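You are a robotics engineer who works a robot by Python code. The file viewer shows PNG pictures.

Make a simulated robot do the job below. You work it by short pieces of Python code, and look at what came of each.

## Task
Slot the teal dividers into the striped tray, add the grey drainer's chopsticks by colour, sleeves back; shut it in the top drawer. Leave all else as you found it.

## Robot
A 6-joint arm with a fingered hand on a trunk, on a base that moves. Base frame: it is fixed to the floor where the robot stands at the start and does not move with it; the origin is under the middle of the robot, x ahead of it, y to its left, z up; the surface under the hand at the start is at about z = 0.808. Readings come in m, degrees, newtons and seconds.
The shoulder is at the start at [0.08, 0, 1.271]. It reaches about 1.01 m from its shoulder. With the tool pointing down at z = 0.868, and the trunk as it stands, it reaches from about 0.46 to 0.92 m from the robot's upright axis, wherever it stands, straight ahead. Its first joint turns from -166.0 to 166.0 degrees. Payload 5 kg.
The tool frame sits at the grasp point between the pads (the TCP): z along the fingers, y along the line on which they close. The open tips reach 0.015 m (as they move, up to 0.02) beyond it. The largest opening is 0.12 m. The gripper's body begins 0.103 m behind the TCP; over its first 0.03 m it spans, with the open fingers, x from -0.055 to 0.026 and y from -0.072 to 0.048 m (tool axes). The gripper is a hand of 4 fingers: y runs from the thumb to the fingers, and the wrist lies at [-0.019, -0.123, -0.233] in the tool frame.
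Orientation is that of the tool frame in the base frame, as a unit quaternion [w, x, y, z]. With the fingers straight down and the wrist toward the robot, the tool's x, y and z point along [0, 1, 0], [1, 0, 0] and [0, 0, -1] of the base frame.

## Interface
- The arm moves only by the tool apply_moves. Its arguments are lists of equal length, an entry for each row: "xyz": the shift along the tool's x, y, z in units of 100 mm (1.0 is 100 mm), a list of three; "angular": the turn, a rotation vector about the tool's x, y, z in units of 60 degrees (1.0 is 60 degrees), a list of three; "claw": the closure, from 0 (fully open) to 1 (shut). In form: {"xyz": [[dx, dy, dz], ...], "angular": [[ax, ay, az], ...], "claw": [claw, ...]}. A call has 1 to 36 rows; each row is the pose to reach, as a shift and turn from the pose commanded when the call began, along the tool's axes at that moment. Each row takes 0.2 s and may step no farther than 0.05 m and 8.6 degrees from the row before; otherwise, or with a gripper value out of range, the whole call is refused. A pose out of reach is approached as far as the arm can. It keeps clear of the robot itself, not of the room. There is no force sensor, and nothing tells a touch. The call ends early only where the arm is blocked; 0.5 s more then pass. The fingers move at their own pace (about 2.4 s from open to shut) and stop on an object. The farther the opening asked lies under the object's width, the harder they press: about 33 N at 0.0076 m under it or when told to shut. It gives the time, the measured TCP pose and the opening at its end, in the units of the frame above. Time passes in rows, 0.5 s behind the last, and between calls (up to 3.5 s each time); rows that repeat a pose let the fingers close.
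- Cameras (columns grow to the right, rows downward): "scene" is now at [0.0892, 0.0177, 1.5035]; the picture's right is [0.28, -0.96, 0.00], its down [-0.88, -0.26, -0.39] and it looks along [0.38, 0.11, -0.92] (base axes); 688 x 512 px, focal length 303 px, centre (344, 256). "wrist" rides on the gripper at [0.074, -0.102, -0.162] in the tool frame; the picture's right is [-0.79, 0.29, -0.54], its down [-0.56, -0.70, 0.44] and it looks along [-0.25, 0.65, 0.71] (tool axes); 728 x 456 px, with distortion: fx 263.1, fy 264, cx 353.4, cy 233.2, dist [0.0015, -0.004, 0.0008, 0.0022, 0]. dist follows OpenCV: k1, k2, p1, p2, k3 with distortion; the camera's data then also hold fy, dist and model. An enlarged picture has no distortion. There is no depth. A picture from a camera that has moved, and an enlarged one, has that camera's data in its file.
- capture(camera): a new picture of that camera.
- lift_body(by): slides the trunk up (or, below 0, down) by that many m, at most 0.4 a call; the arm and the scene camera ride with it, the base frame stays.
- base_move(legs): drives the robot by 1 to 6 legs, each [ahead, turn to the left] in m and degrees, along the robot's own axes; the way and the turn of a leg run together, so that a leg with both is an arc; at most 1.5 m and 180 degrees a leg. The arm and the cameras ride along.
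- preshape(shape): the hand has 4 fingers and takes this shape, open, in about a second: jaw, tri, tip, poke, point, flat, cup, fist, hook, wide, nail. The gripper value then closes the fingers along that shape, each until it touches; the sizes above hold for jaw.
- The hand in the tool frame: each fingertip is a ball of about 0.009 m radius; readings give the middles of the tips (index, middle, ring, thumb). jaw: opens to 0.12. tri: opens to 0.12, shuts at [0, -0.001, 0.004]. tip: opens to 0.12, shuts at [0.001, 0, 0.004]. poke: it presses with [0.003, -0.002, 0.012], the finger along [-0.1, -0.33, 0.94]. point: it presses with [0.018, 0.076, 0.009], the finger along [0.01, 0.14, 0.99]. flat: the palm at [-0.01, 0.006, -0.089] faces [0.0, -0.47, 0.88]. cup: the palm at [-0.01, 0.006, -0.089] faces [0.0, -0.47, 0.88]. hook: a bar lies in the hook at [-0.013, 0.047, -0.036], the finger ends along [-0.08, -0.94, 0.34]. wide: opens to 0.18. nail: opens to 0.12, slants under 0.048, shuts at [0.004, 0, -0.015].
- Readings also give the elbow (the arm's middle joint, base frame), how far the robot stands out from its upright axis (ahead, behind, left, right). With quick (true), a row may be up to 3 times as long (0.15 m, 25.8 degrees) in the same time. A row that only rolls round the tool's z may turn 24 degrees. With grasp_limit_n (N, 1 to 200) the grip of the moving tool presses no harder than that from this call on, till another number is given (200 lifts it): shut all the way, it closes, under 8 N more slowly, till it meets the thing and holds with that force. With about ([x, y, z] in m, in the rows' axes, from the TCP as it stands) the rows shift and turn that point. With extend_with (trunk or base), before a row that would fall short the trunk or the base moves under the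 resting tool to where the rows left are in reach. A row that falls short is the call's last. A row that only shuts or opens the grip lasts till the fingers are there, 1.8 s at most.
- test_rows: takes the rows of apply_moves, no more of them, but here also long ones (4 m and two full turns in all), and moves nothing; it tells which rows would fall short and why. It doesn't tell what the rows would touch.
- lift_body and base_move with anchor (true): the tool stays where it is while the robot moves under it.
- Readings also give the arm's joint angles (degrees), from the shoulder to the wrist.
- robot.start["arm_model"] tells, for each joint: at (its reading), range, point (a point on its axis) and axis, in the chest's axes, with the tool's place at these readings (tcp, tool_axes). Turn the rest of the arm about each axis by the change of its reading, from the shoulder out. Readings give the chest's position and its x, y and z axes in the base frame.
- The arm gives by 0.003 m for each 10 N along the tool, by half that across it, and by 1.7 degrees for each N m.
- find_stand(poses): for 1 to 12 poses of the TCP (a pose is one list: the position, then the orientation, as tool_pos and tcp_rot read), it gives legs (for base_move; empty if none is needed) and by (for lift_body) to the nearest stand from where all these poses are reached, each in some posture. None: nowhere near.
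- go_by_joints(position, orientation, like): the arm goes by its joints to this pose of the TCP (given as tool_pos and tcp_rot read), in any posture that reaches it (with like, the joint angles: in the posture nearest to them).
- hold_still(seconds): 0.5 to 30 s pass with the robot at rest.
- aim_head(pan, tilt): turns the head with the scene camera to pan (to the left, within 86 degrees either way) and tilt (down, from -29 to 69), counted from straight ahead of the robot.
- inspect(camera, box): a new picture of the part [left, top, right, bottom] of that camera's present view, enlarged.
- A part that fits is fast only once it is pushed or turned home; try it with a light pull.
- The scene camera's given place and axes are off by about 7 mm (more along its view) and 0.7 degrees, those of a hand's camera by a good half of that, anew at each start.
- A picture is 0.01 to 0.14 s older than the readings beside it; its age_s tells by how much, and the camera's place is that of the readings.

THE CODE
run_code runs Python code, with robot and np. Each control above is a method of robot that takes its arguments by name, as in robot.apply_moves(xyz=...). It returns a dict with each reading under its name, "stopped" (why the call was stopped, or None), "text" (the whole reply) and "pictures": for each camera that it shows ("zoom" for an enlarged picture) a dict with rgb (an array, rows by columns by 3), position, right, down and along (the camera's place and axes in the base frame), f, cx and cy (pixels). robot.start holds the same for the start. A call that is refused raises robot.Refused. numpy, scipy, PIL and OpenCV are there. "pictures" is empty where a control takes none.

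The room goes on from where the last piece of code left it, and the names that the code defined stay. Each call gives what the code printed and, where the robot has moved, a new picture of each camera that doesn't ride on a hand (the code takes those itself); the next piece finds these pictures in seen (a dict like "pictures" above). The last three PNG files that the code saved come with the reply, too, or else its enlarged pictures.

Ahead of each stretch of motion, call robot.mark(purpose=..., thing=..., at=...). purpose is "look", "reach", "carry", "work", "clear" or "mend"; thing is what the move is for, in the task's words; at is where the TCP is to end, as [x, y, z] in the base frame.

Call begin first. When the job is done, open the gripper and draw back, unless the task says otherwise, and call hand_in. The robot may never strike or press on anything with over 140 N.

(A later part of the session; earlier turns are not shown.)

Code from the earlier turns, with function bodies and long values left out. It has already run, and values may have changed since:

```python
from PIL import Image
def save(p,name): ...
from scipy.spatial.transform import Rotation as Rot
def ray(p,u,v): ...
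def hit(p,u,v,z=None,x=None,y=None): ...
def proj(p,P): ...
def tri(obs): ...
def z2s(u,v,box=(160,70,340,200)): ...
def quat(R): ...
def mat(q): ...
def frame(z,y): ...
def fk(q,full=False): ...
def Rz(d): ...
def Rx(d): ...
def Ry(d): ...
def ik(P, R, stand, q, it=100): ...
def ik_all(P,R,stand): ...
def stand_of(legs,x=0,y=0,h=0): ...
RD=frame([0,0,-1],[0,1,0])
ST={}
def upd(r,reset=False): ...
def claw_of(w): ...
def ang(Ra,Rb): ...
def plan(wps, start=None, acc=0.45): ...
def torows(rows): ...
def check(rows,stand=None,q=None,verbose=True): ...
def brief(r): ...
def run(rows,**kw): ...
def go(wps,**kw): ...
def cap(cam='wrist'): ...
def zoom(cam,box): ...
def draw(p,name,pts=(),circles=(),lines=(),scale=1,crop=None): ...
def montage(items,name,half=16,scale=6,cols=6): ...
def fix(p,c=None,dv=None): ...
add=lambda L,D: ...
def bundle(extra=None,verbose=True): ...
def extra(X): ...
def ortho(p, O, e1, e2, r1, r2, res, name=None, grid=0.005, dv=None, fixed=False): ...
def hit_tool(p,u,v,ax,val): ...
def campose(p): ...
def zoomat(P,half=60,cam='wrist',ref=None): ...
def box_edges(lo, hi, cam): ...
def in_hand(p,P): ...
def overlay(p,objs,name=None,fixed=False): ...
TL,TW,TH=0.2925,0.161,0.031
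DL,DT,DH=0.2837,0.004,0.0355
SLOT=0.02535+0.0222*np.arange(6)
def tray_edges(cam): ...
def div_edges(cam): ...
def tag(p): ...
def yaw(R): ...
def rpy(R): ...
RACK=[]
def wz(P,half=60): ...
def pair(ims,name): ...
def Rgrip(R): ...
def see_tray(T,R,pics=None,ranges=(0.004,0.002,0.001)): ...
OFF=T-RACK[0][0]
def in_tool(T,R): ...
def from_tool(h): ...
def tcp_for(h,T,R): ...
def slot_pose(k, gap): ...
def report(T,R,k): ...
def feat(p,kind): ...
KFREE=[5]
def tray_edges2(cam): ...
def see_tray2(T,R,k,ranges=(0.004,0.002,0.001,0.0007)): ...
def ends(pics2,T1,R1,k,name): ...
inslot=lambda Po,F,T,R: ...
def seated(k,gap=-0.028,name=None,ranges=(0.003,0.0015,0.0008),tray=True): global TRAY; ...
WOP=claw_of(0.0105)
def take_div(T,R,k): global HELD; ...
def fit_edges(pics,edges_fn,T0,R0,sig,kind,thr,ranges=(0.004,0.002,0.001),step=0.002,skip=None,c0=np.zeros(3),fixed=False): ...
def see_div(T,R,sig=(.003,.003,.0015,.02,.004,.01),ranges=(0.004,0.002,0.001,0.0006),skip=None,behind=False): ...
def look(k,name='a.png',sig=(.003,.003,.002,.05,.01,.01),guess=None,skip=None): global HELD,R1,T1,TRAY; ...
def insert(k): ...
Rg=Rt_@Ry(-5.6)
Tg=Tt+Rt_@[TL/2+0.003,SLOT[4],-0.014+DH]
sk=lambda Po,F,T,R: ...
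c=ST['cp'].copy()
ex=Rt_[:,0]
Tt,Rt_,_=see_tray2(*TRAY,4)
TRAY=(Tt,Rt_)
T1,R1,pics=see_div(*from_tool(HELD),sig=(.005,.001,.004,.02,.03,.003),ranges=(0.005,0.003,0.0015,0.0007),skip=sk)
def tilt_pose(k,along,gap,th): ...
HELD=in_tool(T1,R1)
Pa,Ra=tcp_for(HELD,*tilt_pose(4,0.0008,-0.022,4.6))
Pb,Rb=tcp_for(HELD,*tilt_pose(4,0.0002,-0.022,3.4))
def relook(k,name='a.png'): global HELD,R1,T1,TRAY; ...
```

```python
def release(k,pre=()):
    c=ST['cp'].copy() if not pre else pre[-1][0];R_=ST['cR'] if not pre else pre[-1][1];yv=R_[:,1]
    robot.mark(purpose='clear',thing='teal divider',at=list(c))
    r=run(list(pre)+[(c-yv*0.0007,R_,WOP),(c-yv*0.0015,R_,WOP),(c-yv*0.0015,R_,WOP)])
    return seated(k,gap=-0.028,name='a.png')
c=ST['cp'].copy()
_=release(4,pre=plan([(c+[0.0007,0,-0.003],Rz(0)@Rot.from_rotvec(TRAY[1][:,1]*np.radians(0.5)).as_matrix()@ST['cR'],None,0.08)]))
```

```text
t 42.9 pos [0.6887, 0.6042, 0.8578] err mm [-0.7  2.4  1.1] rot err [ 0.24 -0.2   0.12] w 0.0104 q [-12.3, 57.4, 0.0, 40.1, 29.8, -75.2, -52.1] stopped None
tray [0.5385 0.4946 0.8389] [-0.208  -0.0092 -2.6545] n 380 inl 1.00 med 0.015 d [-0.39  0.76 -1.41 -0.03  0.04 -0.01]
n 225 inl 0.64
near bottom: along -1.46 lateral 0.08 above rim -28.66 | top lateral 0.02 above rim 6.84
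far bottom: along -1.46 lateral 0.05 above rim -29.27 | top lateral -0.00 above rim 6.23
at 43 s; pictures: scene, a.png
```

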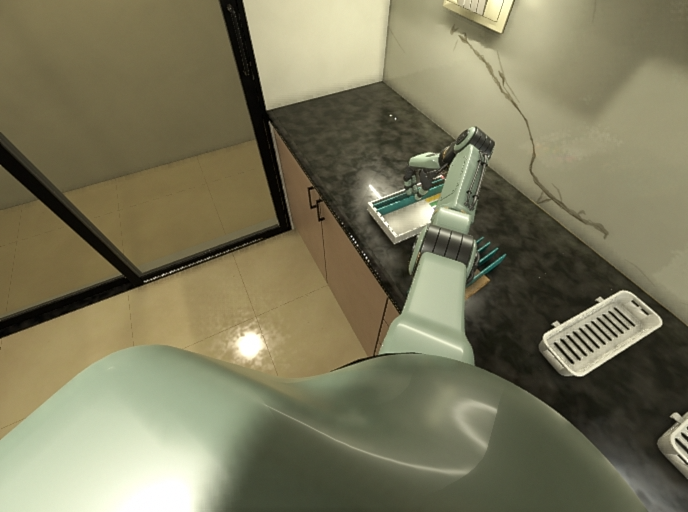

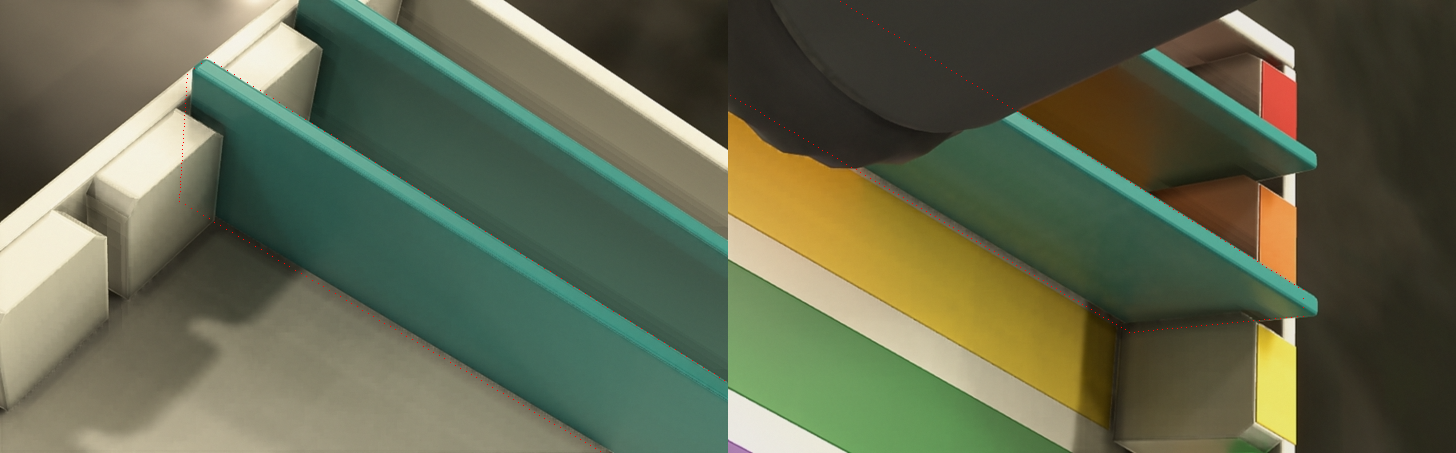

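```python
s=ST['stand']
for dz in (0,0.04,0.06,0.08,0.1):
    st=(s[0],s[1],s[2],s[3]+dz);out=[]
    for i in (2,5):
        q,e=ik(RACK[i][0]+OFF+[0,0,0.036],Rz(6.7)@RD,st,ST['q']);out.append((int(q[3]),int(q[5]),round(e,4)))
    q,e=ik(slot_pose(3,-0.019)[0],Rz(-2)@RD,st,ST['q']);out.append((int(q[3]),int(q[5]),round(e,4)))
    print(dz,out)
```

```text
0 [(98, -112, 0.0), (101, -115, 0.0205), (50, -79, 0.0)]
0.04 [(95, -108, 0.0), (98, -113, 0.0), (44, -73, 0.0)]
0.06 [(93, -105, 0.0), (96, -111, 0.0), (40, -70, 0.0)]
0.08 [(91, -103, 0.0), (94, -109, 0.0), (36, -67, 0.0)]
0.1 [(89, -101, 0.0), (92, -106, 0.0), (29, -62, 0.0)]
at 43 s; pictures: none, as the robot has not moved
```

```python
def lift(by,anchor=False):
    z0=ST['stand'][3];r=robot.lift_body(by=by,anchor=anchor)
    if not anchor: ST['cp']=ST['cp']+[0,0,by]
    upd(r);brief(r);return r
robot.mark(purpose='clear',thing='teal divider',at=list(ST['cp']+[0,0,0.05]))
lift(0.05)
HNOM=(np.array([0.0,-0.0006,0.0]),RD.T@Rz(-0.6))
def to_rack(i,up=True):
    T,R=RACK[i][0]+OFF+[0,0.0005,0.0004],Rz(5.9+0.5)
    robot.mark(purpose='reach',thing='teal divider',at=list(T))
    c=ST['cp'].copy()
    w=[(c+[0,0,0.008],None,None,0.3),(c+[-0.008,-0.02,0.02],None,None,0.7)] if up else []
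    go(w+[(T+[0.004,0.014,0.025],Rgrip(R),None,1),(T+[0,0,0.018],Rgrip(R),None,0.4)])
    T,R,pics=see_div(T,Rz(5.9));pair([overlay(p,[(T,R,div_edges,(255,0,0))]) for p in pics],'b.png');print(ST['r']['fingertips'])
    return T,R
T,R=to_rack(2,up=False)
assert np.linalg.norm(T-RACK[2][0]-OFF)<0.004
TRAY=(TRAY[0],Rz(yaw(TRAY[1])))
_=take_div(T,R,3)
```

```text
t 44.0 pos [0.6876, 0.6041, 0.9073] err mm [-1.8  2.3  0.6] rot err [ 0.13 -0.19  0.12] w 0.01 q [-12.3, 57.4, 0.0, 40.2, 29.7, -75.3, -52.0] stopped None
t 46.0 pos [0.6114, 0.3554, 0.8657] err mm [-0.4  1.7 -0.7] rot err [ 0.24 -0.22 -0.09] w 0.01 q [4.8, 25.4, 0.0, 93.4, 37.3, -104.5, -61.7] stopped None
div [0.6111 0.3507 0.8494] [ 6.2206 -0.0706  5.9527] n 319 inl 0.96 med 0.046 shift [-0.7 -2.9  1.1]
[[0.0111, 0.0154, 0.0051], [-0.0116, 0.0143, 0.0049], [-0.0327, -0.0079, -0.0663], [0.0005, -0.0156, 0.0043]]
t 47.7 pos [0.6096, 0.3532, 0.849] err mm [-1.5  2.5 -0.1] rot err [ 0.24 -0.21  0.16] w 0.0002 q [5.1, 24.6, 0.0, 91.7, 37.2, -103.2, -64.1] stopped None
[[0.0116, 0.0085, 0.0053], [-0.011, 0.0079, 0.0041], [-0.0326, -0.0077, -0.0693], [-0.0002, -0.0084, 0.0028]]
t 50.5 pos [0.688, 0.5808, 0.8779] err mm [-0.9  0.5 -0.5] rot err [-0.11  0.12  0.11] w 0.0001 q [-11.3, 52.1, 0.0, 46.5, 29.1, -75.6, -53.2] stopped None
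div [0.6894 0.58   0.8798] [ 0.1296  0.2704 -3.6613] n 232 inl 0.96 med 0.044 shift [0.5 0.4 1.4]
tray [0.5391 0.4945 0.8389] [ 0.0078 -0.0381 -2.6178] n 399 inl 1.00 med 0.020 d [ 0.53  0.04  0.12  0.01 -0.04  0.04]
near bottom: along -0.18 lateral 3.02 above rim 6.02 | top lateral 2.95 above rim 41.52
far bottom: along -0.23 lateral -2.14 above rim 4.49 | top lateral -2.22 above rim 39.99
at 50 s; pictures: scene, b.png, a.png
```

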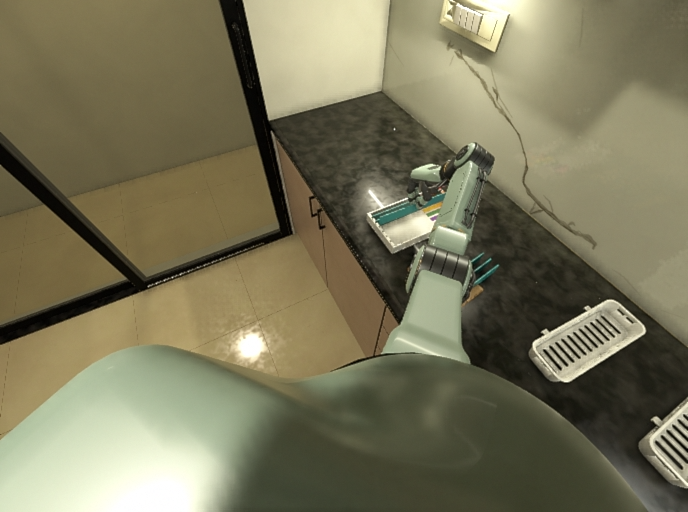

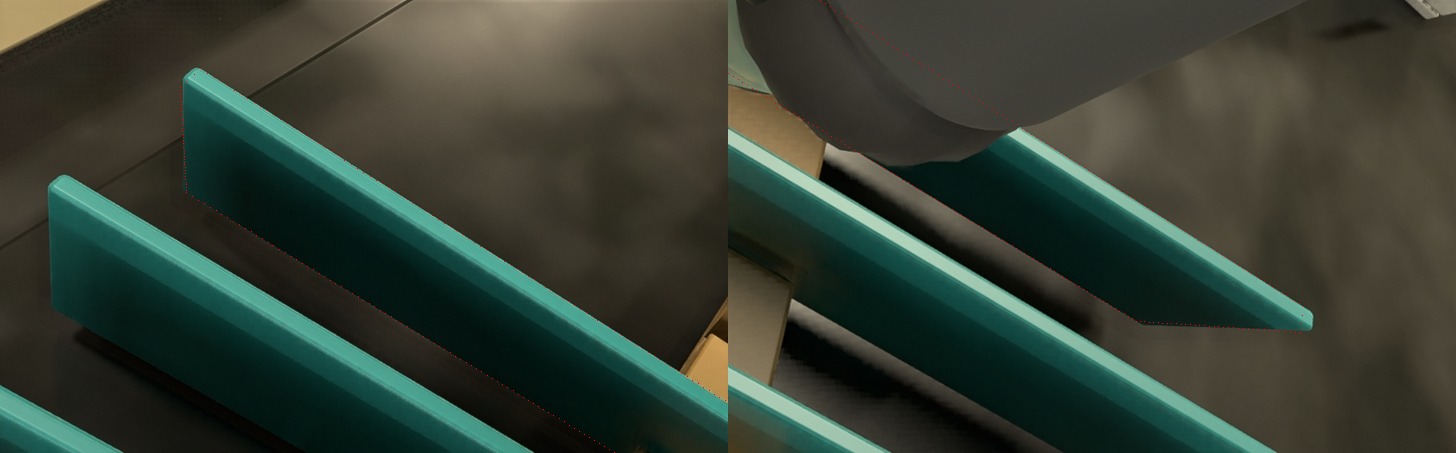

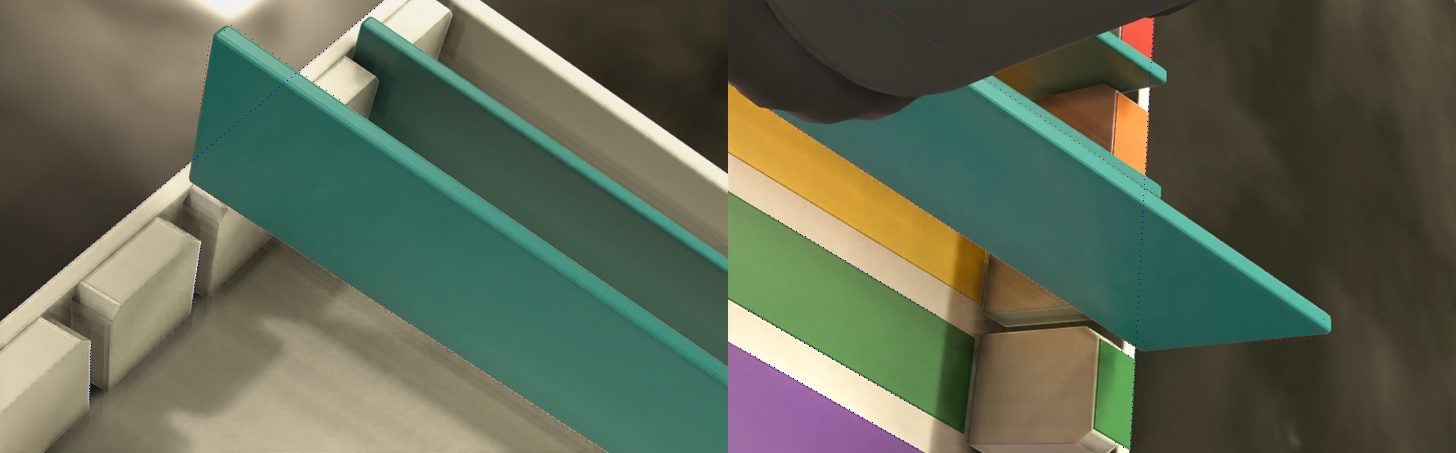

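```python
def slot_pose(k,gap,al=-0.0003):
    T,R=TRAY;return T+R@[TL/2+al,SLOT[k],gap+DH],R
def offs(T,R,k):
    Tt,Rt=TRAY
    return np.array([Rt.T@(T+R@[s*DL/2,0,-DH]-Tt)-[TL/2+s*DL/2,SLOT[k],0] for s in (-1,1)])*1000
def centre_insert(k):
    Pa,Rp=tcp_for(HELD,*slot_pose(k,0.0015))
    robot.mark(purpose='carry',thing='teal divider',at=list(Pa))
    go([(Pa,Rp,None,0.1)]);look(k)
    o=offs(T1,R1,k)
    if np.abs(o[:,1]).max()>1.3 or not(-1.2<o[:,0].mean()<0.7): print('NOT CENTRED');return False
    Pb,Rp=tcp_for(HELD,*slot_pose(k,-0.003));P,_=tcp_for(HELD,*slot_pose(k,-0.0185))
    P0,_=tcp_for(HELD,*slot_pose(k,o[:,2].mean()/1000-0.0003))
    robot.mark(purpose='work',thing='teal divider',at=list(P))
    run([(P0,Rp,1.0)]+plan([(Pb,Rp,None,0.05),(P,Rp,None,0.15)],start=(P0,Rp,1.0)))
    relook(k);o=offs(T1,R1,k)
    if o[:,2].max()>-14: print('NOT IN');return False
    release(k);return True
centre_insert(3)
```

```text
t 51.1 pos [0.6876, 0.5814, 0.8741] err mm [-1.   1.5 -0.5] rot err [ 0.02  0.3  -0.02] w 0.0001 q [-11.1, 52.4, 0.0, 45.1, 29.6, -75.1, -54.7] stopped None
div [0.689  0.5797 0.876 ] [-0.0228 -0.0532 -2.6329] n 228 inl 0.95 med 0.047 shift [-0.   0.  -0.1]
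tray [0.5392 0.4944 0.8397] [-0.0685 -0.2243 -2.3774] n 411 inl 1.00 med 0.026 d [-0.19  0.47  1.17 -0.08 -0.19  0.24]
near bottom: along -0.10 lateral 0.18 above rim 0.72 | top lateral 0.15 above rim 36.22
far bottom: along -0.10 lateral -1.09 above rim -0.13 | top lateral -1.12 above rim 35.37
t 52.6 pos [0.6881, 0.5825, 0.8572] err mm [-0.3  2.1  1.4] rot err [-0.05  0.13  0.3 ] w 0.0001 q [-11.3, 52.7, 0.0, 41.7, 29.8, -72.4, -56.7] stopped None
tray [0.5382 0.4944 0.8384] [-0.0101 -0.186  -2.6676] n 373 inl 1.00 med 0.018 d [-0.6  -0.77 -1.29  0.06  0.04 -0.29]
div [0.6893 0.5802 0.857 ] [-0.0463  0.1457 -2.508 ] n 256 inl 1.00 med 0.035 shift [ 0.5 -0.  -0.2]
near bottom: along 0.53 lateral 0.38 above rim -16.59 | top lateral 0.41 above rim 18.90
far bottom: along 0.52 lateral 1.18 above rim -18.24 | top lateral 1.20 above rim 17.26
t 54.5 pos [0.687, 0.5816, 0.8577] err mm [-1.4  2.7  1.8] rot err [ 0.3  -0.1   0.18] w 0.0103 q [-11.2, 52.1, 0.0, 42.8, 30.1, -72.5, -56.8] stopped None
tray [0.538  0.4945 0.8386] [-0.2215 -0.1071 -2.7432] n 388 inl 1.00 med 0.023 d [-0.14 -0.09 -0.36 -0.21  0.08 -0.08]
n 220 inl 0.65
near bottom: along -0.04 lateral 0.31 above rim -28.20 | top lateral 0.06 above rim 7.30
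far bottom: along -0.05 lateral 0.30 above rim -28.85 | top lateral 0.06 above rim 6.65
at 54 s; pictures: scene, a.png
```

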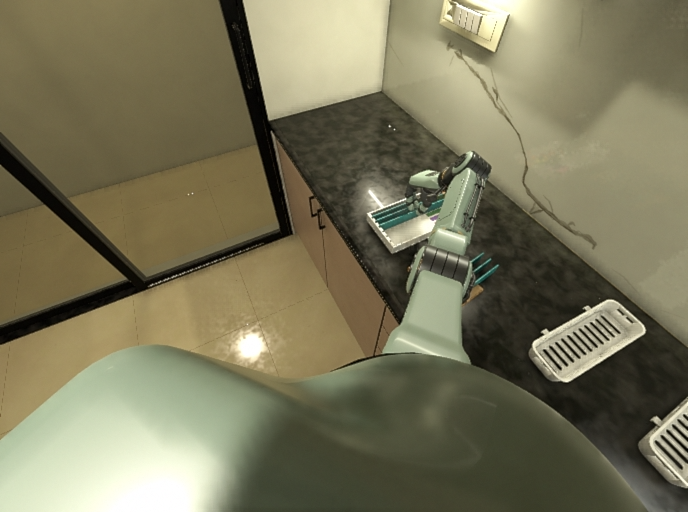

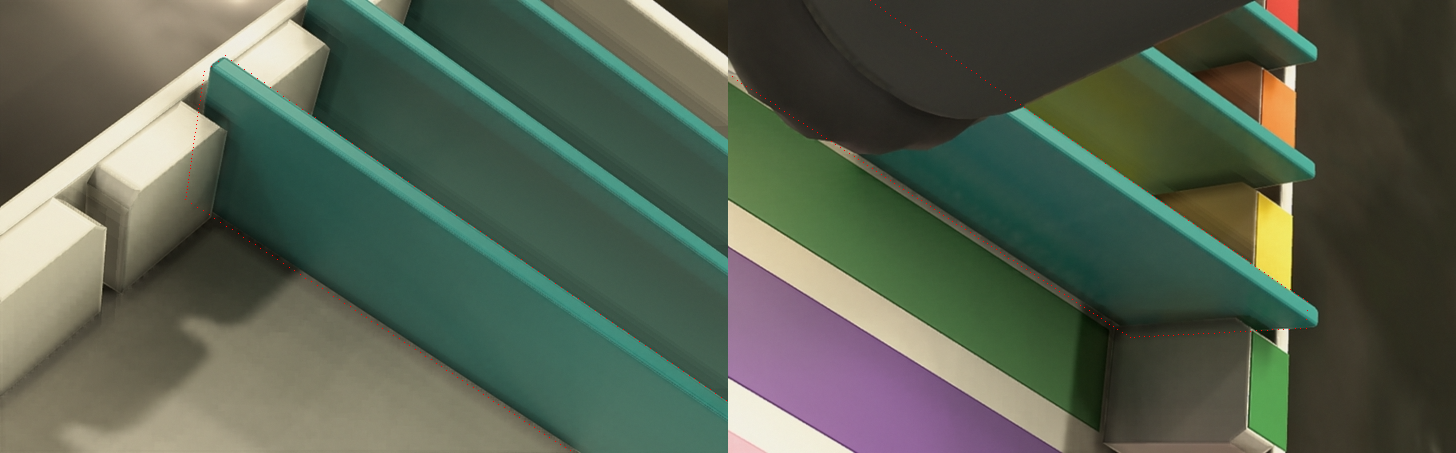

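```python
def slot_pose(k,gap,al=-0.0006):
    T,R=TRAY;return T+R@[TL/2+al,SLOT[k],gap+DH],R
HNOM=(np.array([0.0,-0.0004,-0.001]),RD.T@Rz(-1.1))
T,R=to_rack(3)
assert np.linalg.norm(T-RACK[3][0]-OFF)<0.005
TRAY=(TRAY[0],Rz(yaw(TRAY[1])))
_=take_div(T,R,2)
```

```text
t 56.7 pos [0.6139, 0.3292, 0.8671] err mm [-0.6  1.5  0.8] rot err [ 0.35 -0.1   0.14] w 0.0109 q [7.6, 24.8, 0.0, 94.5, 38.5, -106.6, -63.4] stopped None
div [0.614  0.3269 0.8487] [ 1.3686 -0.0506  5.9328] n 319 inl 0.96 med 0.030 shift [-0.5 -0.8  0.3]
[[0.0111, 0.0142, 0.0054], [-0.0113, 0.0151, 0.0056], [-0.0326, -0.0079, -0.0662], [0.0003, -0.0152, 0.0028]]
t 59.3 pos [0.6138, 0.3286, 0.8473] err mm [-0.2  1.7 -1.1] rot err [ 0.45  0.14 -0.05] w 0.0009 q [7.7, 24.0, 0.0, 92.6, 38.1, -104.8, -65.5] stopped None
[[0.0107, 0.0088, 0.005], [-0.0108, 0.0077, 0.0039], [-0.0326, -0.0073, -0.0749], [0.0002, -0.0091, 0.0022]]
t 61.8 pos [0.686, 0.5602, 0.8775] err mm [-0.8  2.6  0.4] rot err [-0.11  0.12  0.15] w 0.0009 q [-9.7, 49.0, 0.0, 52.4, 29.6, -79.2, -53.5] stopped None
div [0.6874 0.5574 0.8791] [-2.3853 -0.9545 -1.613 ] n 222 inl 0.95 med 0.035 shift [0.6 0.2 1. ]
tray [0.5393 0.4956 0.8381] [ 0.0476 -0.4241 -2.7328] n 396 inl 1.00 med 0.046 d [ 1.2   1.21  0.71  0.05 -0.42  0.01]
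near bottom: along -0.57 lateral -5.23 above rim 3.05 | top lateral -3.74 above rim 38.52
far bottom: along -0.64 lateral 0.31 above rim 5.67 | top lateral 1.81 above rim 41.14
at 62 s; pictures: scene, b.png, a.png
```

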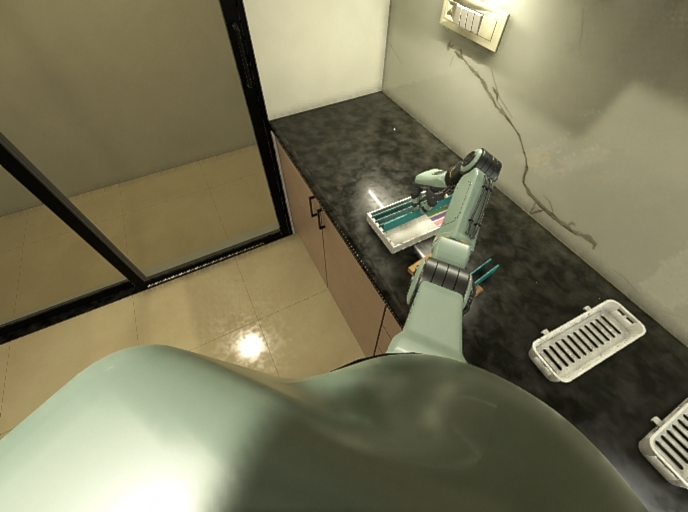

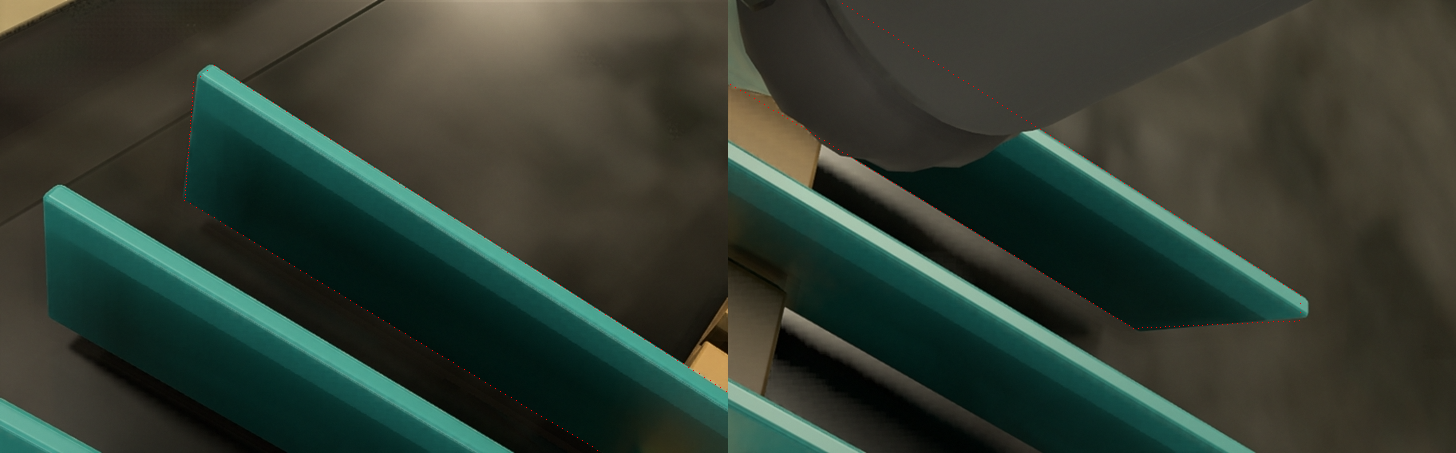

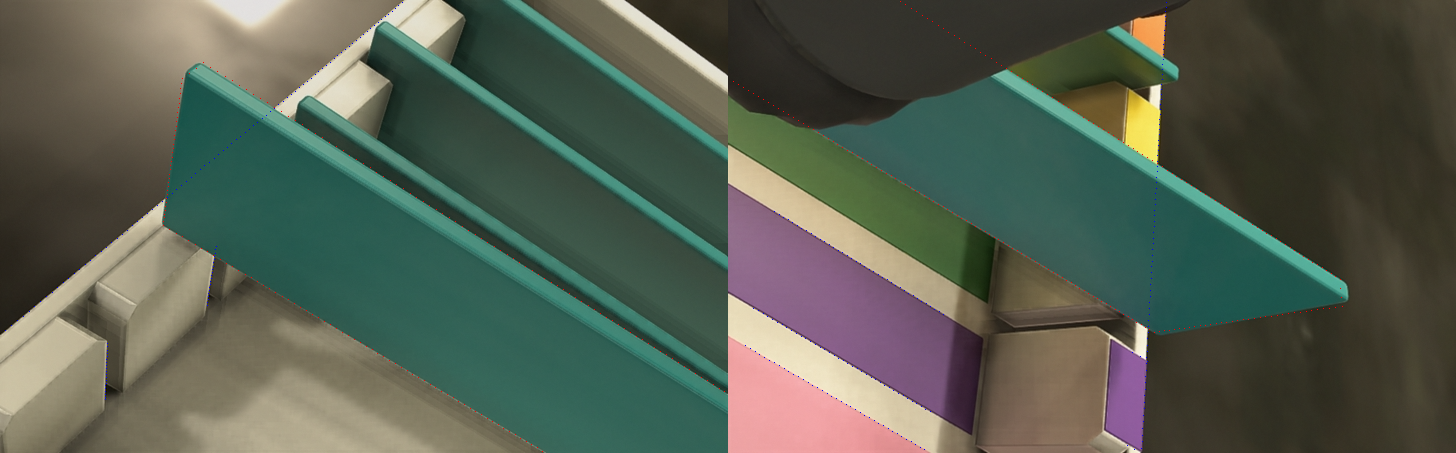

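```python
centre_insert(2)
```

```text
t 62.9 pos [0.6865, 0.5604, 0.8739] err mm [-0.7  1.8 -0.4] rot err [0.2  0.2  0.45] w 0.001 q [-9.0, 47.5, 0.0, 53.8, 32.0, -77.6, -53.5] stopped None
div [0.6874 0.5585 0.876 ] [-0.0301 -0.3849 -2.2955] n 227 inl 0.96 med 0.053 shift [-0.4  0.1 -0.3]
tray [0.5388 0.4957 0.838 ] [-0.1497 -0.5471 -2.838 ] n 395 inl 1.00 med 0.034 d [-0.36 -0.22 -0.13 -0.2  -0.12 -0.11]
near bottom: along -0.63 lateral -1.06 above rim 1.71 | top lateral -1.14 above rim 37.21
far bottom: along -0.65 lateral 1.63 above rim 0.91 | top lateral 1.55 above rim 36.41
NOT CENTRED
at 63 s; pictures: scene, a.png
```

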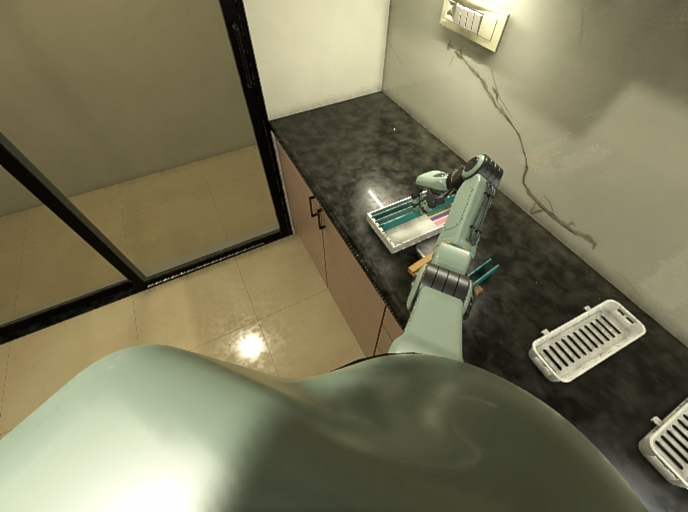

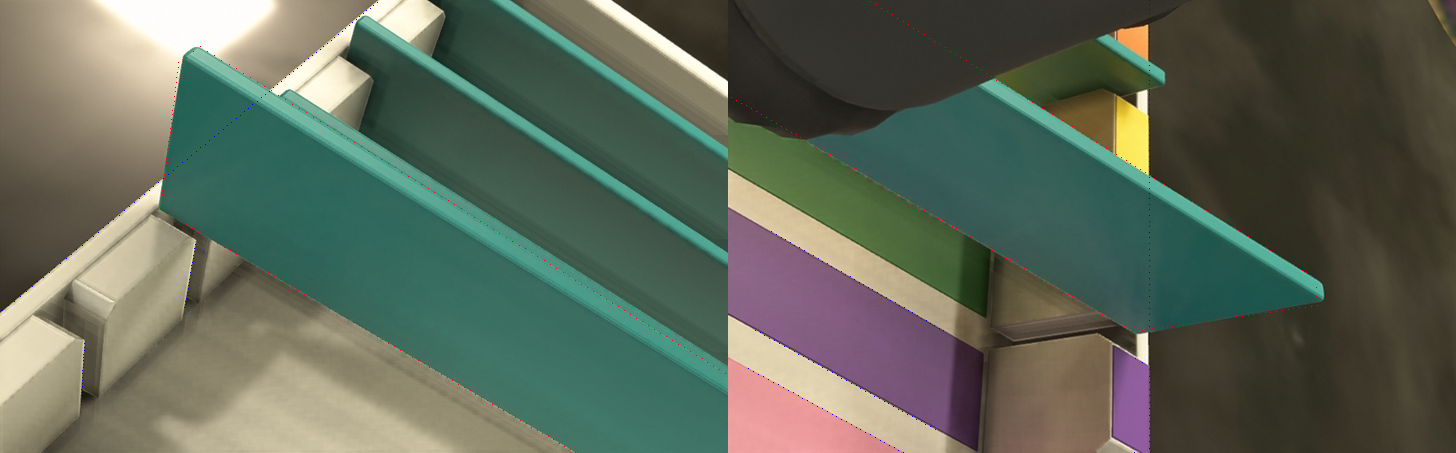

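```python
Tt,Rt_,pics2=see_tray2(TRAY[0]+[0,0,0.001],Rz(-2.7),2)
pair([overlay(p,[(Tt,Rt_,tray_edges2,(0,0,255))]) for p in pics2],'a.png')
TRAY=(Tt,Rt_);report(T1,R1,2);ends(pics2,T1,R1,2,'b.png')
```

```text
tray [0.5392 0.4953 0.839 ] [-0.168  -0.2814 -2.7357] n 391 inl 0.99 med 0.031 d [ 0.48 -0.49  0.51 -0.17 -0.28 -0.04]
near bottom: along -0.95 lateral -0.67 above rim 0.72 | top lateral -0.75 above rim 36.22
far bottom: along -0.96 lateral 1.51 above rim 1.24 | top lateral 1.42 above rim 36.74
at 63 s; pictures: a.png, b.png
```

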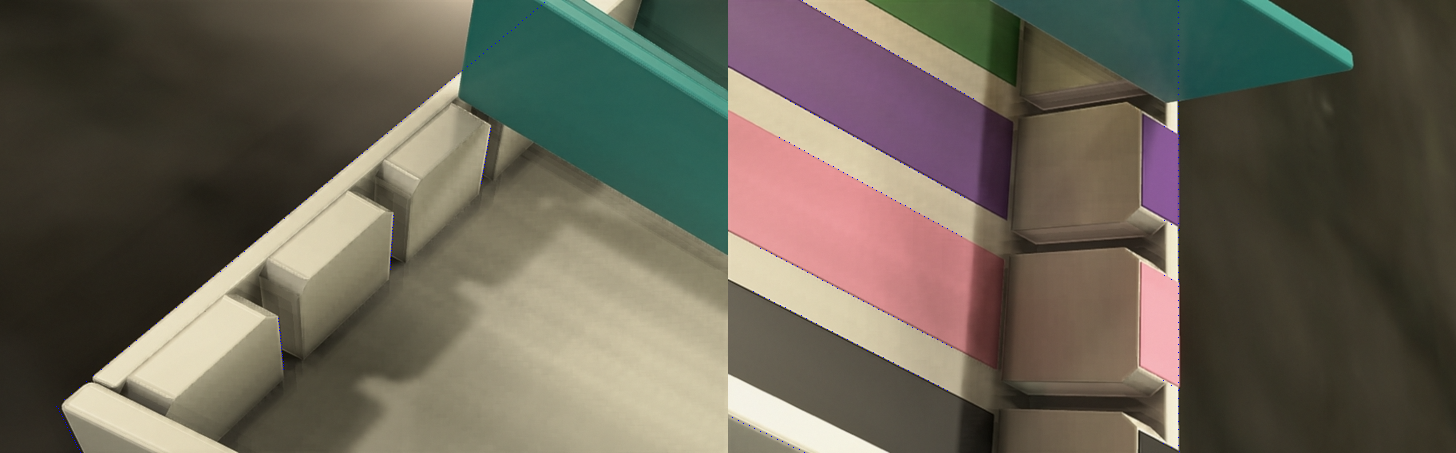

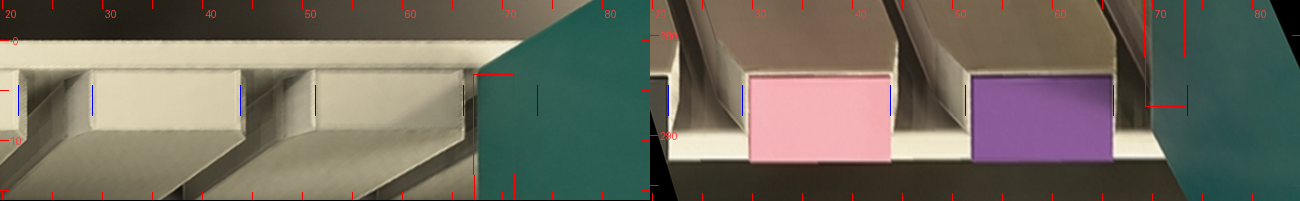

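```python
_st2=see_tray2
def see_tray2(T,R,k,ranges=(0.004,0.002,0.001,0.0007)):
    c=T+R@[TL/2,TW/2,0];R=Rz(yaw(R))@Ry(-0.1)@Rx(-0.1);T=c-R@[TL/2,TW/2,0]
    KFREE[0]=k;yy=max(0.02,SLOT[k]-0.028)
    pics=[wz(T+R@[0.008,yy,-0.005],85),wz(T+R@[TL-0.012,yy+0.005,-0.005],62)]
    def fn(cam): return [e for e in tray_edges2(cam) if not(abs(e[0][1])<1e-6 and abs(e[1][1])<1e-6)]
    T2,R2,info=fit_edges(pics,fn,T,R,[.004,.004,.002,.003,.002,.01],'bright',3,c0=np.array([TL/2,TW/2,0]),ranges=ranges,step=0.001,skip=lambda Po,F,T,R:Po[:,1]>SLOT[k]+0.001)
    print('tray',T2,rpy(R2),'n',info['n'],'inl %.2f med %.3f'%(info['inl'],info['med']),'d',info['x'].round(2));return T2,R2,pics
look(2,name=None)
centre_insert(2)
```

```text
div [0.6875 0.5584 0.876 ] [-0.0034 -0.299  -2.2654] n 228 inl 0.95 med 0.046 shift [ 0.1 -0.1  0. ]
tray [0.5395 0.4949 0.8397] [-0.1721 -0.1196 -2.6512] n 377 inl 1.00 med 0.030 d [ 0.19 -0.13  0.25 -0.07 -0.02  0.08]
near bottom: along -1.10 lateral -0.45 above rim 0.32 | top lateral -0.56 above rim 35.82
far bottom: along -1.10 lateral 1.46 above rim 1.21 | top lateral 1.35 above rim 36.71
t 63.4 pos [0.6862, 0.5608, 0.8764] err mm [-1.6  2.6  1.4] rot err [ 0.47 -0.09  0.14] w 0.001 q [-9.0, 47.3, 0.0, 54.2, 31.8, -77.5, -52.9] stopped None
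div [0.6882 0.5579 0.8769] [-0.1901 -0.0453 -2.6149] n 228 inl 0.95 med 0.048 shift [ 0.1 -0.1  0.1]
tray [0.5395 0.4944 0.8396] [-0.2248 -0.0974 -2.7007] n 374 inl 1.00 med 0.029 d [ 0.13 -0.62 -0.19 -0.12  0.   -0.05]
near bottom: along -0.65 lateral 0.34 above rim 1.92 | top lateral 0.32 above rim 37.42
far bottom: along -0.65 lateral 0.77 above rim 1.66 | top lateral 0.74 above rim 37.16
t 64.9 pos [0.6864, 0.5603, 0.8557] err mm [-1.5  2.7  1. ] rot err [ 0.51 -0.04  0.22] w 0.001 q [-9.0, 47.2, 0.0, 51.1, 32.2, -74.8, -54.6] stopped None
tray [0.5392 0.4937 0.8397] [-0.2441 -0.1098 -2.6835] n 377 inl 1.00 med 0.031 d [-0.31 -0.63  0.08 -0.14 -0.01  0.02]
div [0.6879 0.5578 0.8557] [-0.3687 -0.2155 -2.7998] n 247 inl 0.88 med 0.038 shift [-0.3  0.5 -0.9]
near bottom: along -0.58 lateral 1.33 above rim -19.73 | top lateral 1.40 above rim 15.77
far bottom: along -0.58 lateral 0.75 above rim -19.21 | top lateral 0.83 above rim 16.29
t 66.4 pos [0.6862, 0.5588, 0.8561] err mm [-1.6  2.7  1.4] rot err [ 0.51 -0.04  0.22] w 0.0093 q [-8.9, 46.9, 0.0, 51.8, 32.2, -75.1, -54.6] stopped None
tray [0.5389 0.4947 0.8391] [-0.2801 -0.1018 -2.6652] n 377 inl 1.00 med 0.032 d [-0.38  0.99 -0.73 -0.18 -0.    0.02]
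n 216 inl 0.64
near bottom: along -0.25 lateral 0.34 above rim -29.14 | top lateral 0.07 above rim 6.36
far bottom: along -0.25 lateral 0.33 above rim -28.63 | top lateral 0.05 above rim 6.87
at 66 s; pictures: scene, a.png
```

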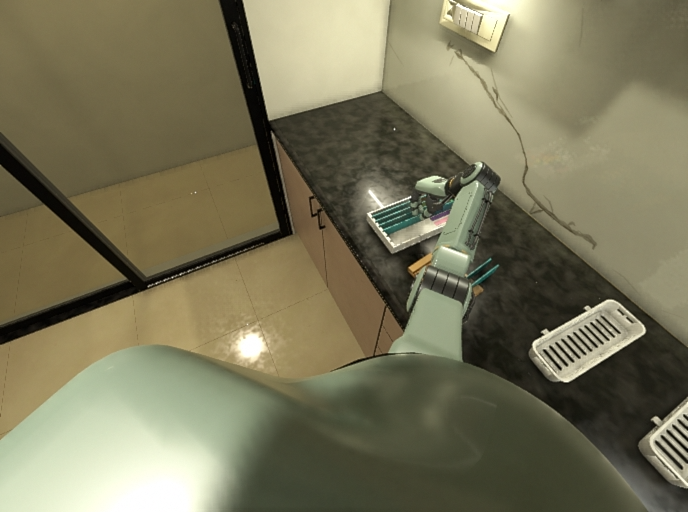

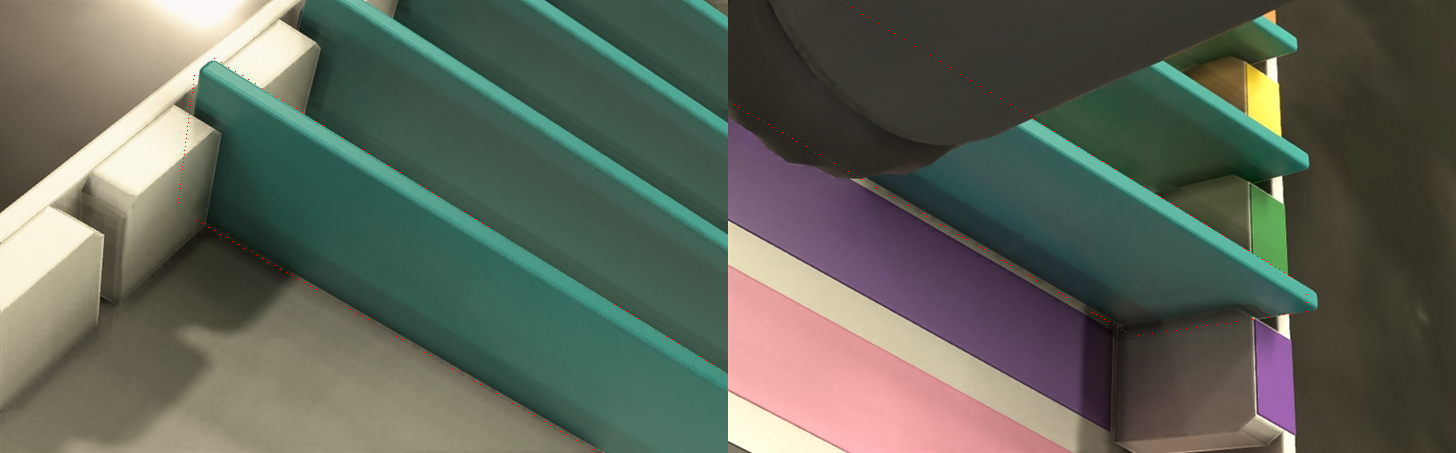

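```python
HNOM=(np.array([0.0,-0.0006,-0.001]),RD.T@Rz(-0.7))
T,R=to_rack(4)
assert np.linalg.norm(T-RACK[4][0]-OFF)<0.005
TRAY=(TRAY[0],Rz(yaw(TRAY[1])))
_=take_div(T,R,1)
```

```text
t 68.6 pos [0.6164, 0.3047, 0.8673] err mm [-0.9  2.9  0.9] rot err [ 0.35 -0.1   0.02] w 0.0113 q [10.3, 24.3, 0.0, 95.4, 39.2, -108.5, -65.1] stopped None
div [0.6165 0.2994 0.8484] [ 1.4662 -0.0447  5.8538] n 319 inl 0.96 med 0.034 shift [-0.8 -2.3 -0. ]
[[0.0107, 0.0146, 0.0047], [-0.0111, 0.0142, 0.0048], [-0.0327, -0.0092, -0.0664], [0.0002, -0.0154, 0.0028]]
t 71.2 pos [0.6157, 0.3029, 0.8478] err mm [-0.8  3.5 -0.3] rot err [0.34 0.02 0.26] w 0.0017 q [10.6, 23.4, 0.0, 93.6, 38.9, -106.8, -67.4] stopped None
[[0.0111, 0.0071, 0.0035], [-0.0108, 0.0073, 0.0041], [-0.0329, -0.0069, -0.0758], [0.0003, -0.0106, 0.0013]]
t 73.9 pos [0.6835, 0.5387, 0.8774] err mm [-3.1  2.7 -0.2] rot err [0.12 0.11 0.02] w 0.0017 q [-8.3, 45.9, 0.0, 58.3, 29.9, -81.9, -53.0] stopped None
div [0.6869 0.5349 0.8793] [-2.0784  0.3588 -3.508 ] n 230 inl 0.95 med 0.043 shift [ 0.4 -0.6  0.7]
tray [0.5413 0.4937 0.8394] [-0.1242 -0.1104 -2.4986] n 242 inl 1.00 med 0.030 d [ 2.23 -0.49  0.42 -0.02 -0.01  0.17]
near bottom: along -2.76 lateral 1.16 above rim 5.44 | top lateral 2.36 above rim 40.92
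far bottom: along -2.81 lateral -3.84 above rim 3.11 | top lateral -2.63 above rim 38.59
at 74 s; pictures: scene, b.png, a.png
```

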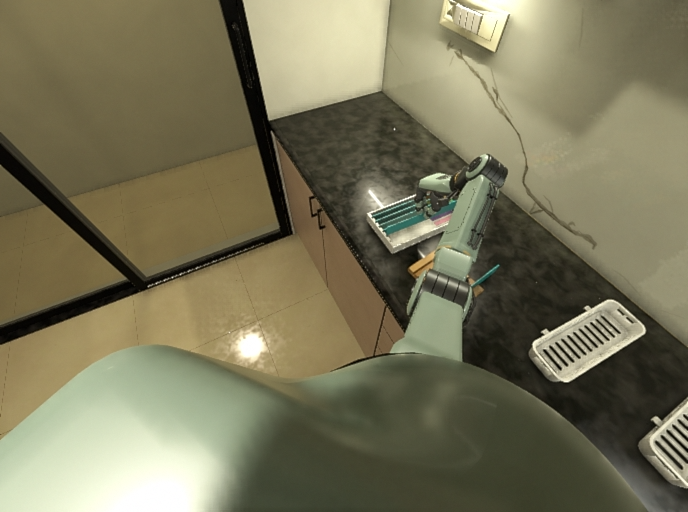

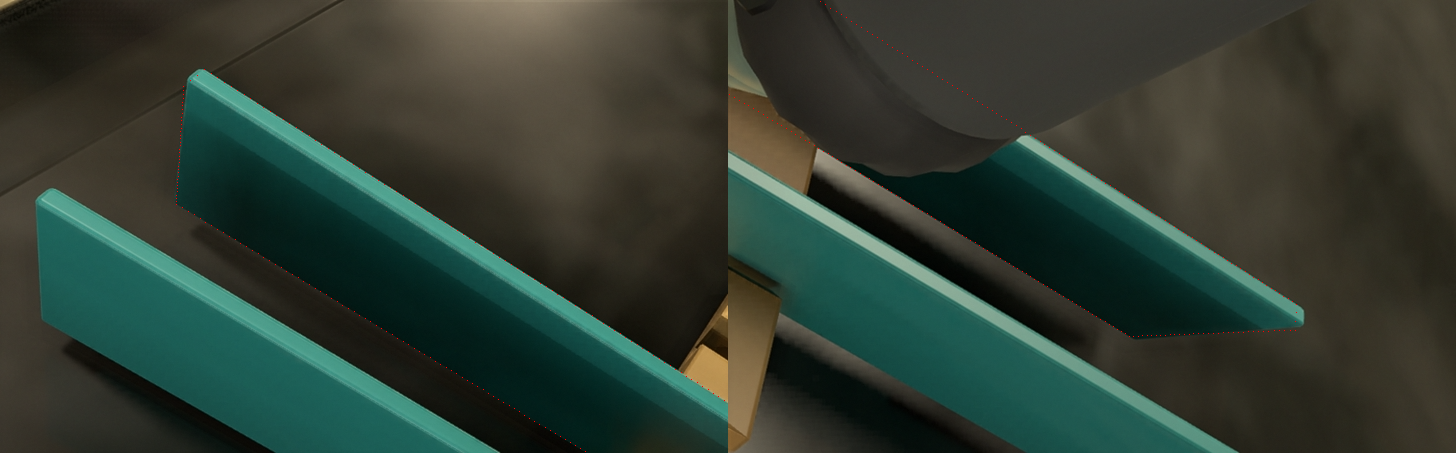

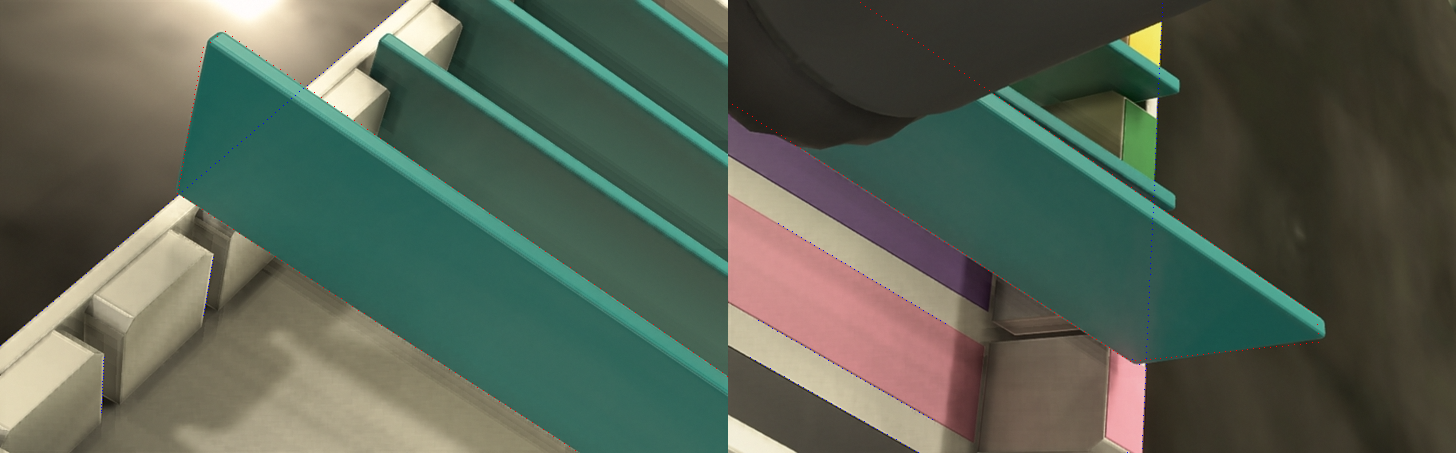

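```python
TRAY=(TRAY[0]+[-0.0012,0.0003,0],TRAY[1]@Rz(-0.08))
centre_insert(1)
```

```text
t 74.9 pos [0.6846, 0.5392, 0.876] err mm [-2.7  3.   1.2] rot err [0.01 0.19 0.13] w 0.0005 q [-7.7, 45.2, 0.0, 58.7, 31.9, -80.9, -55.0] stopped None
div [0.6877 0.5353 0.8762] [-0.106   0.0201 -2.4107] n 227 inl 0.95 med 0.052 shift [ 0.   0.3 -0.4]
tray [0.5404 0.4945 0.839 ] [-0.1113 -0.0991 -2.6333] n 257 inl 0.99 med 0.039 d [ 0.37  0.35 -0.36 -0.01  0.   -0.05]
near bottom: along -1.01 lateral -0.62 above rim 1.78 | top lateral -0.62 above rim 37.28
far bottom: along -1.01 lateral 0.49 above rim 1.19 | top lateral 0.48 above rim 36.69
t 76.5 pos [0.6858, 0.5387, 0.8559] err mm [-1.9  2.5  1. ] rot err [0.02 0.31 0.35] w 0.0001 q [-7.6, 45.0, 0.0, 55.6, 32.2, -78.2, -56.8] stopped None
tray [0.54   0.4947 0.84  ] [-0.1481 -0.1147 -2.721 ] n 252 inl 1.00 med 0.047 d [-0.33  0.02  0.94 -0.05 -0.01 -0.09]
div [0.6886 0.5353 0.8558] [ 1.4521  0.2141 -2.6971] n 252 inl 0.98 med 0.017 shift [ 0.5  0.  -0.4]
near bottom: along 0.08 lateral 0.97 above rim -19.03 | top lateral -0.02 above rim 16.45
far bottom: along 0.08 lateral 1.09 above rim -20.66 | top lateral 0.10 above rim 14.82
t 78.2 pos [0.6862, 0.5368, 0.8547] err mm [-1.5  2.1 -0.1] rot err [0.02 0.31 0.35] w 0.0095 q [-7.5, 44.8, 0.0, 56.1, 32.3, -78.4, -56.8] stopped None
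tray [0.5397 0.4955 0.8392] [-0.1525 -0.1058 -2.7075] n 231 inl 1.00 med 0.052 d [-0.32  0.76 -0.78 -0.05 -0.01  0.01]
n 145 inl 0.97
near bottom: along 0.93 lateral -0.02 above rim -28.10 | top lateral -0.02 above rim 7.40
far bottom: along 0.93 lateral -0.04 above rim -27.77 | top lateral -0.03 above rim 7.73
at 78 s; pictures: scene, a.png
```

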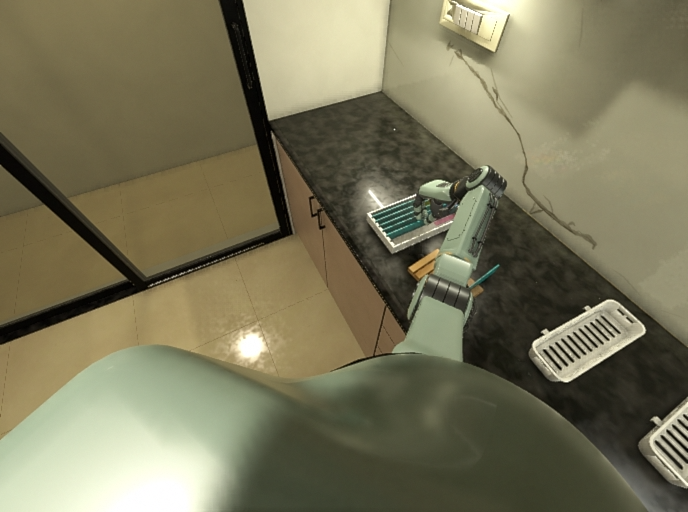

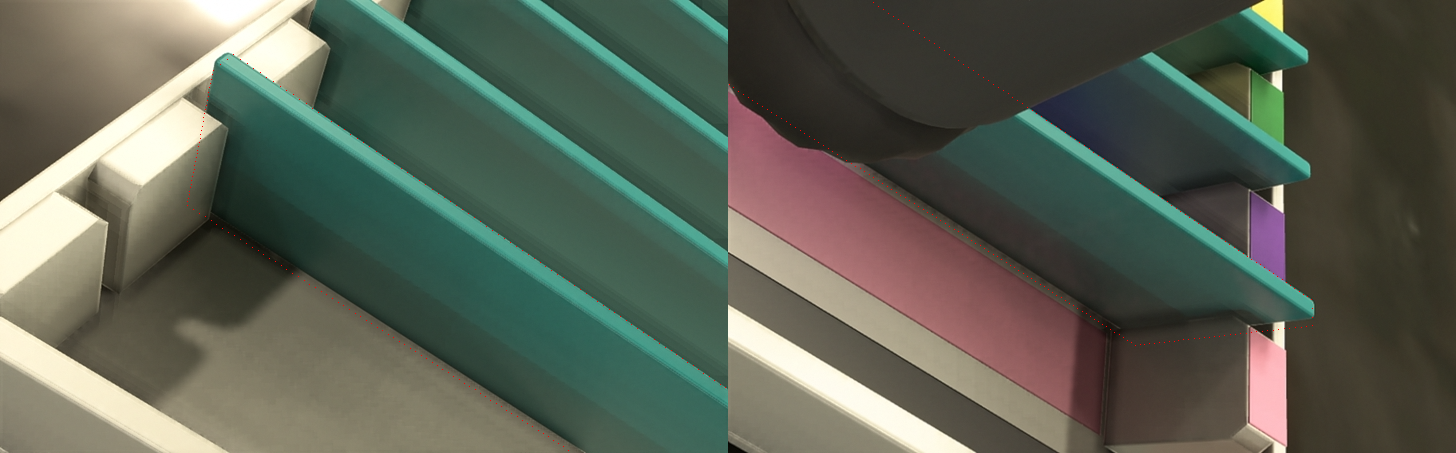

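```python
v=lambda *a:np.array(a,float)
Tt,Rt_=TRAY
pics=[wz(Tt+Rt_@[0.02,0.01,-0.005],85),wz(Tt+Rt_@[TL-0.03,0.01,-0.005],62)]
WALL=[]
for y0,z0,n in ((0.004,0,v(0,-1,0)),(0.0,0,v(0,1,0))):
    fn=lambda cam:[(v(0.012,y0,z0),v(TL-0.012,y0,z0),n)]
    T2,R2,info=fit_edges(pics,fn,Tt,Rt_,[1e-6,.003,1e-6,1e-6,1e-6,.01],'bright',3,c0=v(TL/2,0,0),ranges=(0.0015,0.0007),step=0.001);print(info['n'],info['inl'],info['x'])
    WALL.append((v(0.012,y0+info['x'][1]/1000,z0),v(TL-0.012,y0+info['x'][1]/1000,z0),n))
_te2=tray_edges2
def tray_edges2(cam): return _te2(cam)+(WALL[:1] if KFREE[0]==0 else [])
T,R=to_rack(5)
assert np.linalg.norm(T-RACK[5][0]-OFF)<0.005
TRAY=(TRAY[0],Rz(yaw(TRAY[1])))
_=take_div(T,R,0)
```

```text
149 1.0 [ 0.      0.5052  0.      0.      0.     -0.0178]
142 1.0 [-0.      0.4497  0.      0.     -0.      0.0377]
t 80.5 pos [0.6176, 0.2774, 0.8659] err mm [-2.3  1.6 -0.4] rot err [ 0.36 -0.32  0.14] w 0.0106 q [13.3, 23.4, 0.0, 96.7, 40.0, -110.3, -67.0] stopped None
div [0.621  0.2745 0.849 ] [ 1.3692 -0.0336  5.8112] n 321 inl 0.98 med 0.031 shift [ 1.1 -1.4  0.7]
[[0.0109, 0.014, 0.0048], [-0.0109, 0.0143, 0.005], [-0.0324, -0.008, -0.0669], [-0.0008, -0.0148, 0.003]]
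t 82.2 pos [0.6207, 0.2771, 0.8481] err mm [-0.3  2.6 -0.6] rot err [ 0.13 -0.22  0.18] w 0.0021 q [13.4, 23.0, 0.0, 94.2, 39.4, -108.5, -69.4] stopped None
[[0.0107, 0.0075, 0.0054], [-0.012, 0.0082, 0.004], [-0.0333, -0.0078, -0.0702], [-0.0006, -0.0096, 0.0013]]
t 84.7 pos [0.6845, 0.518, 0.8761] err mm [-1.9  3.5 -1.6] rot err [-0.11  0.12  0.06] w 0.0012 q [-6.8, 44.1, 0.0, 61.8, 30.1, -84.2, -53.4] stopped None
div [0.6851 0.5137 0.8797] [-2.7928 -0.1911 -2.3228] n 225 inl 0.95 med 0.043 shift [-1.2 -0.2  0.9]
tray [0.5398 0.4938 0.8407] [ 0.0409 -0.1075 -2.5343] n 214 inl 0.92 med 0.068 d [-0.08 -1.21  1.78  0.14 -0.01  0.17]
near bottom: along -1.78 lateral -1.27 above rim 3.03 | top lateral 0.49 above rim 38.49
far bottom: along -1.79 lateral -0.22 above rim 3.45 | top lateral 1.53 above rim 38.90
at 85 s; pictures: scene, b.png, a.png
```

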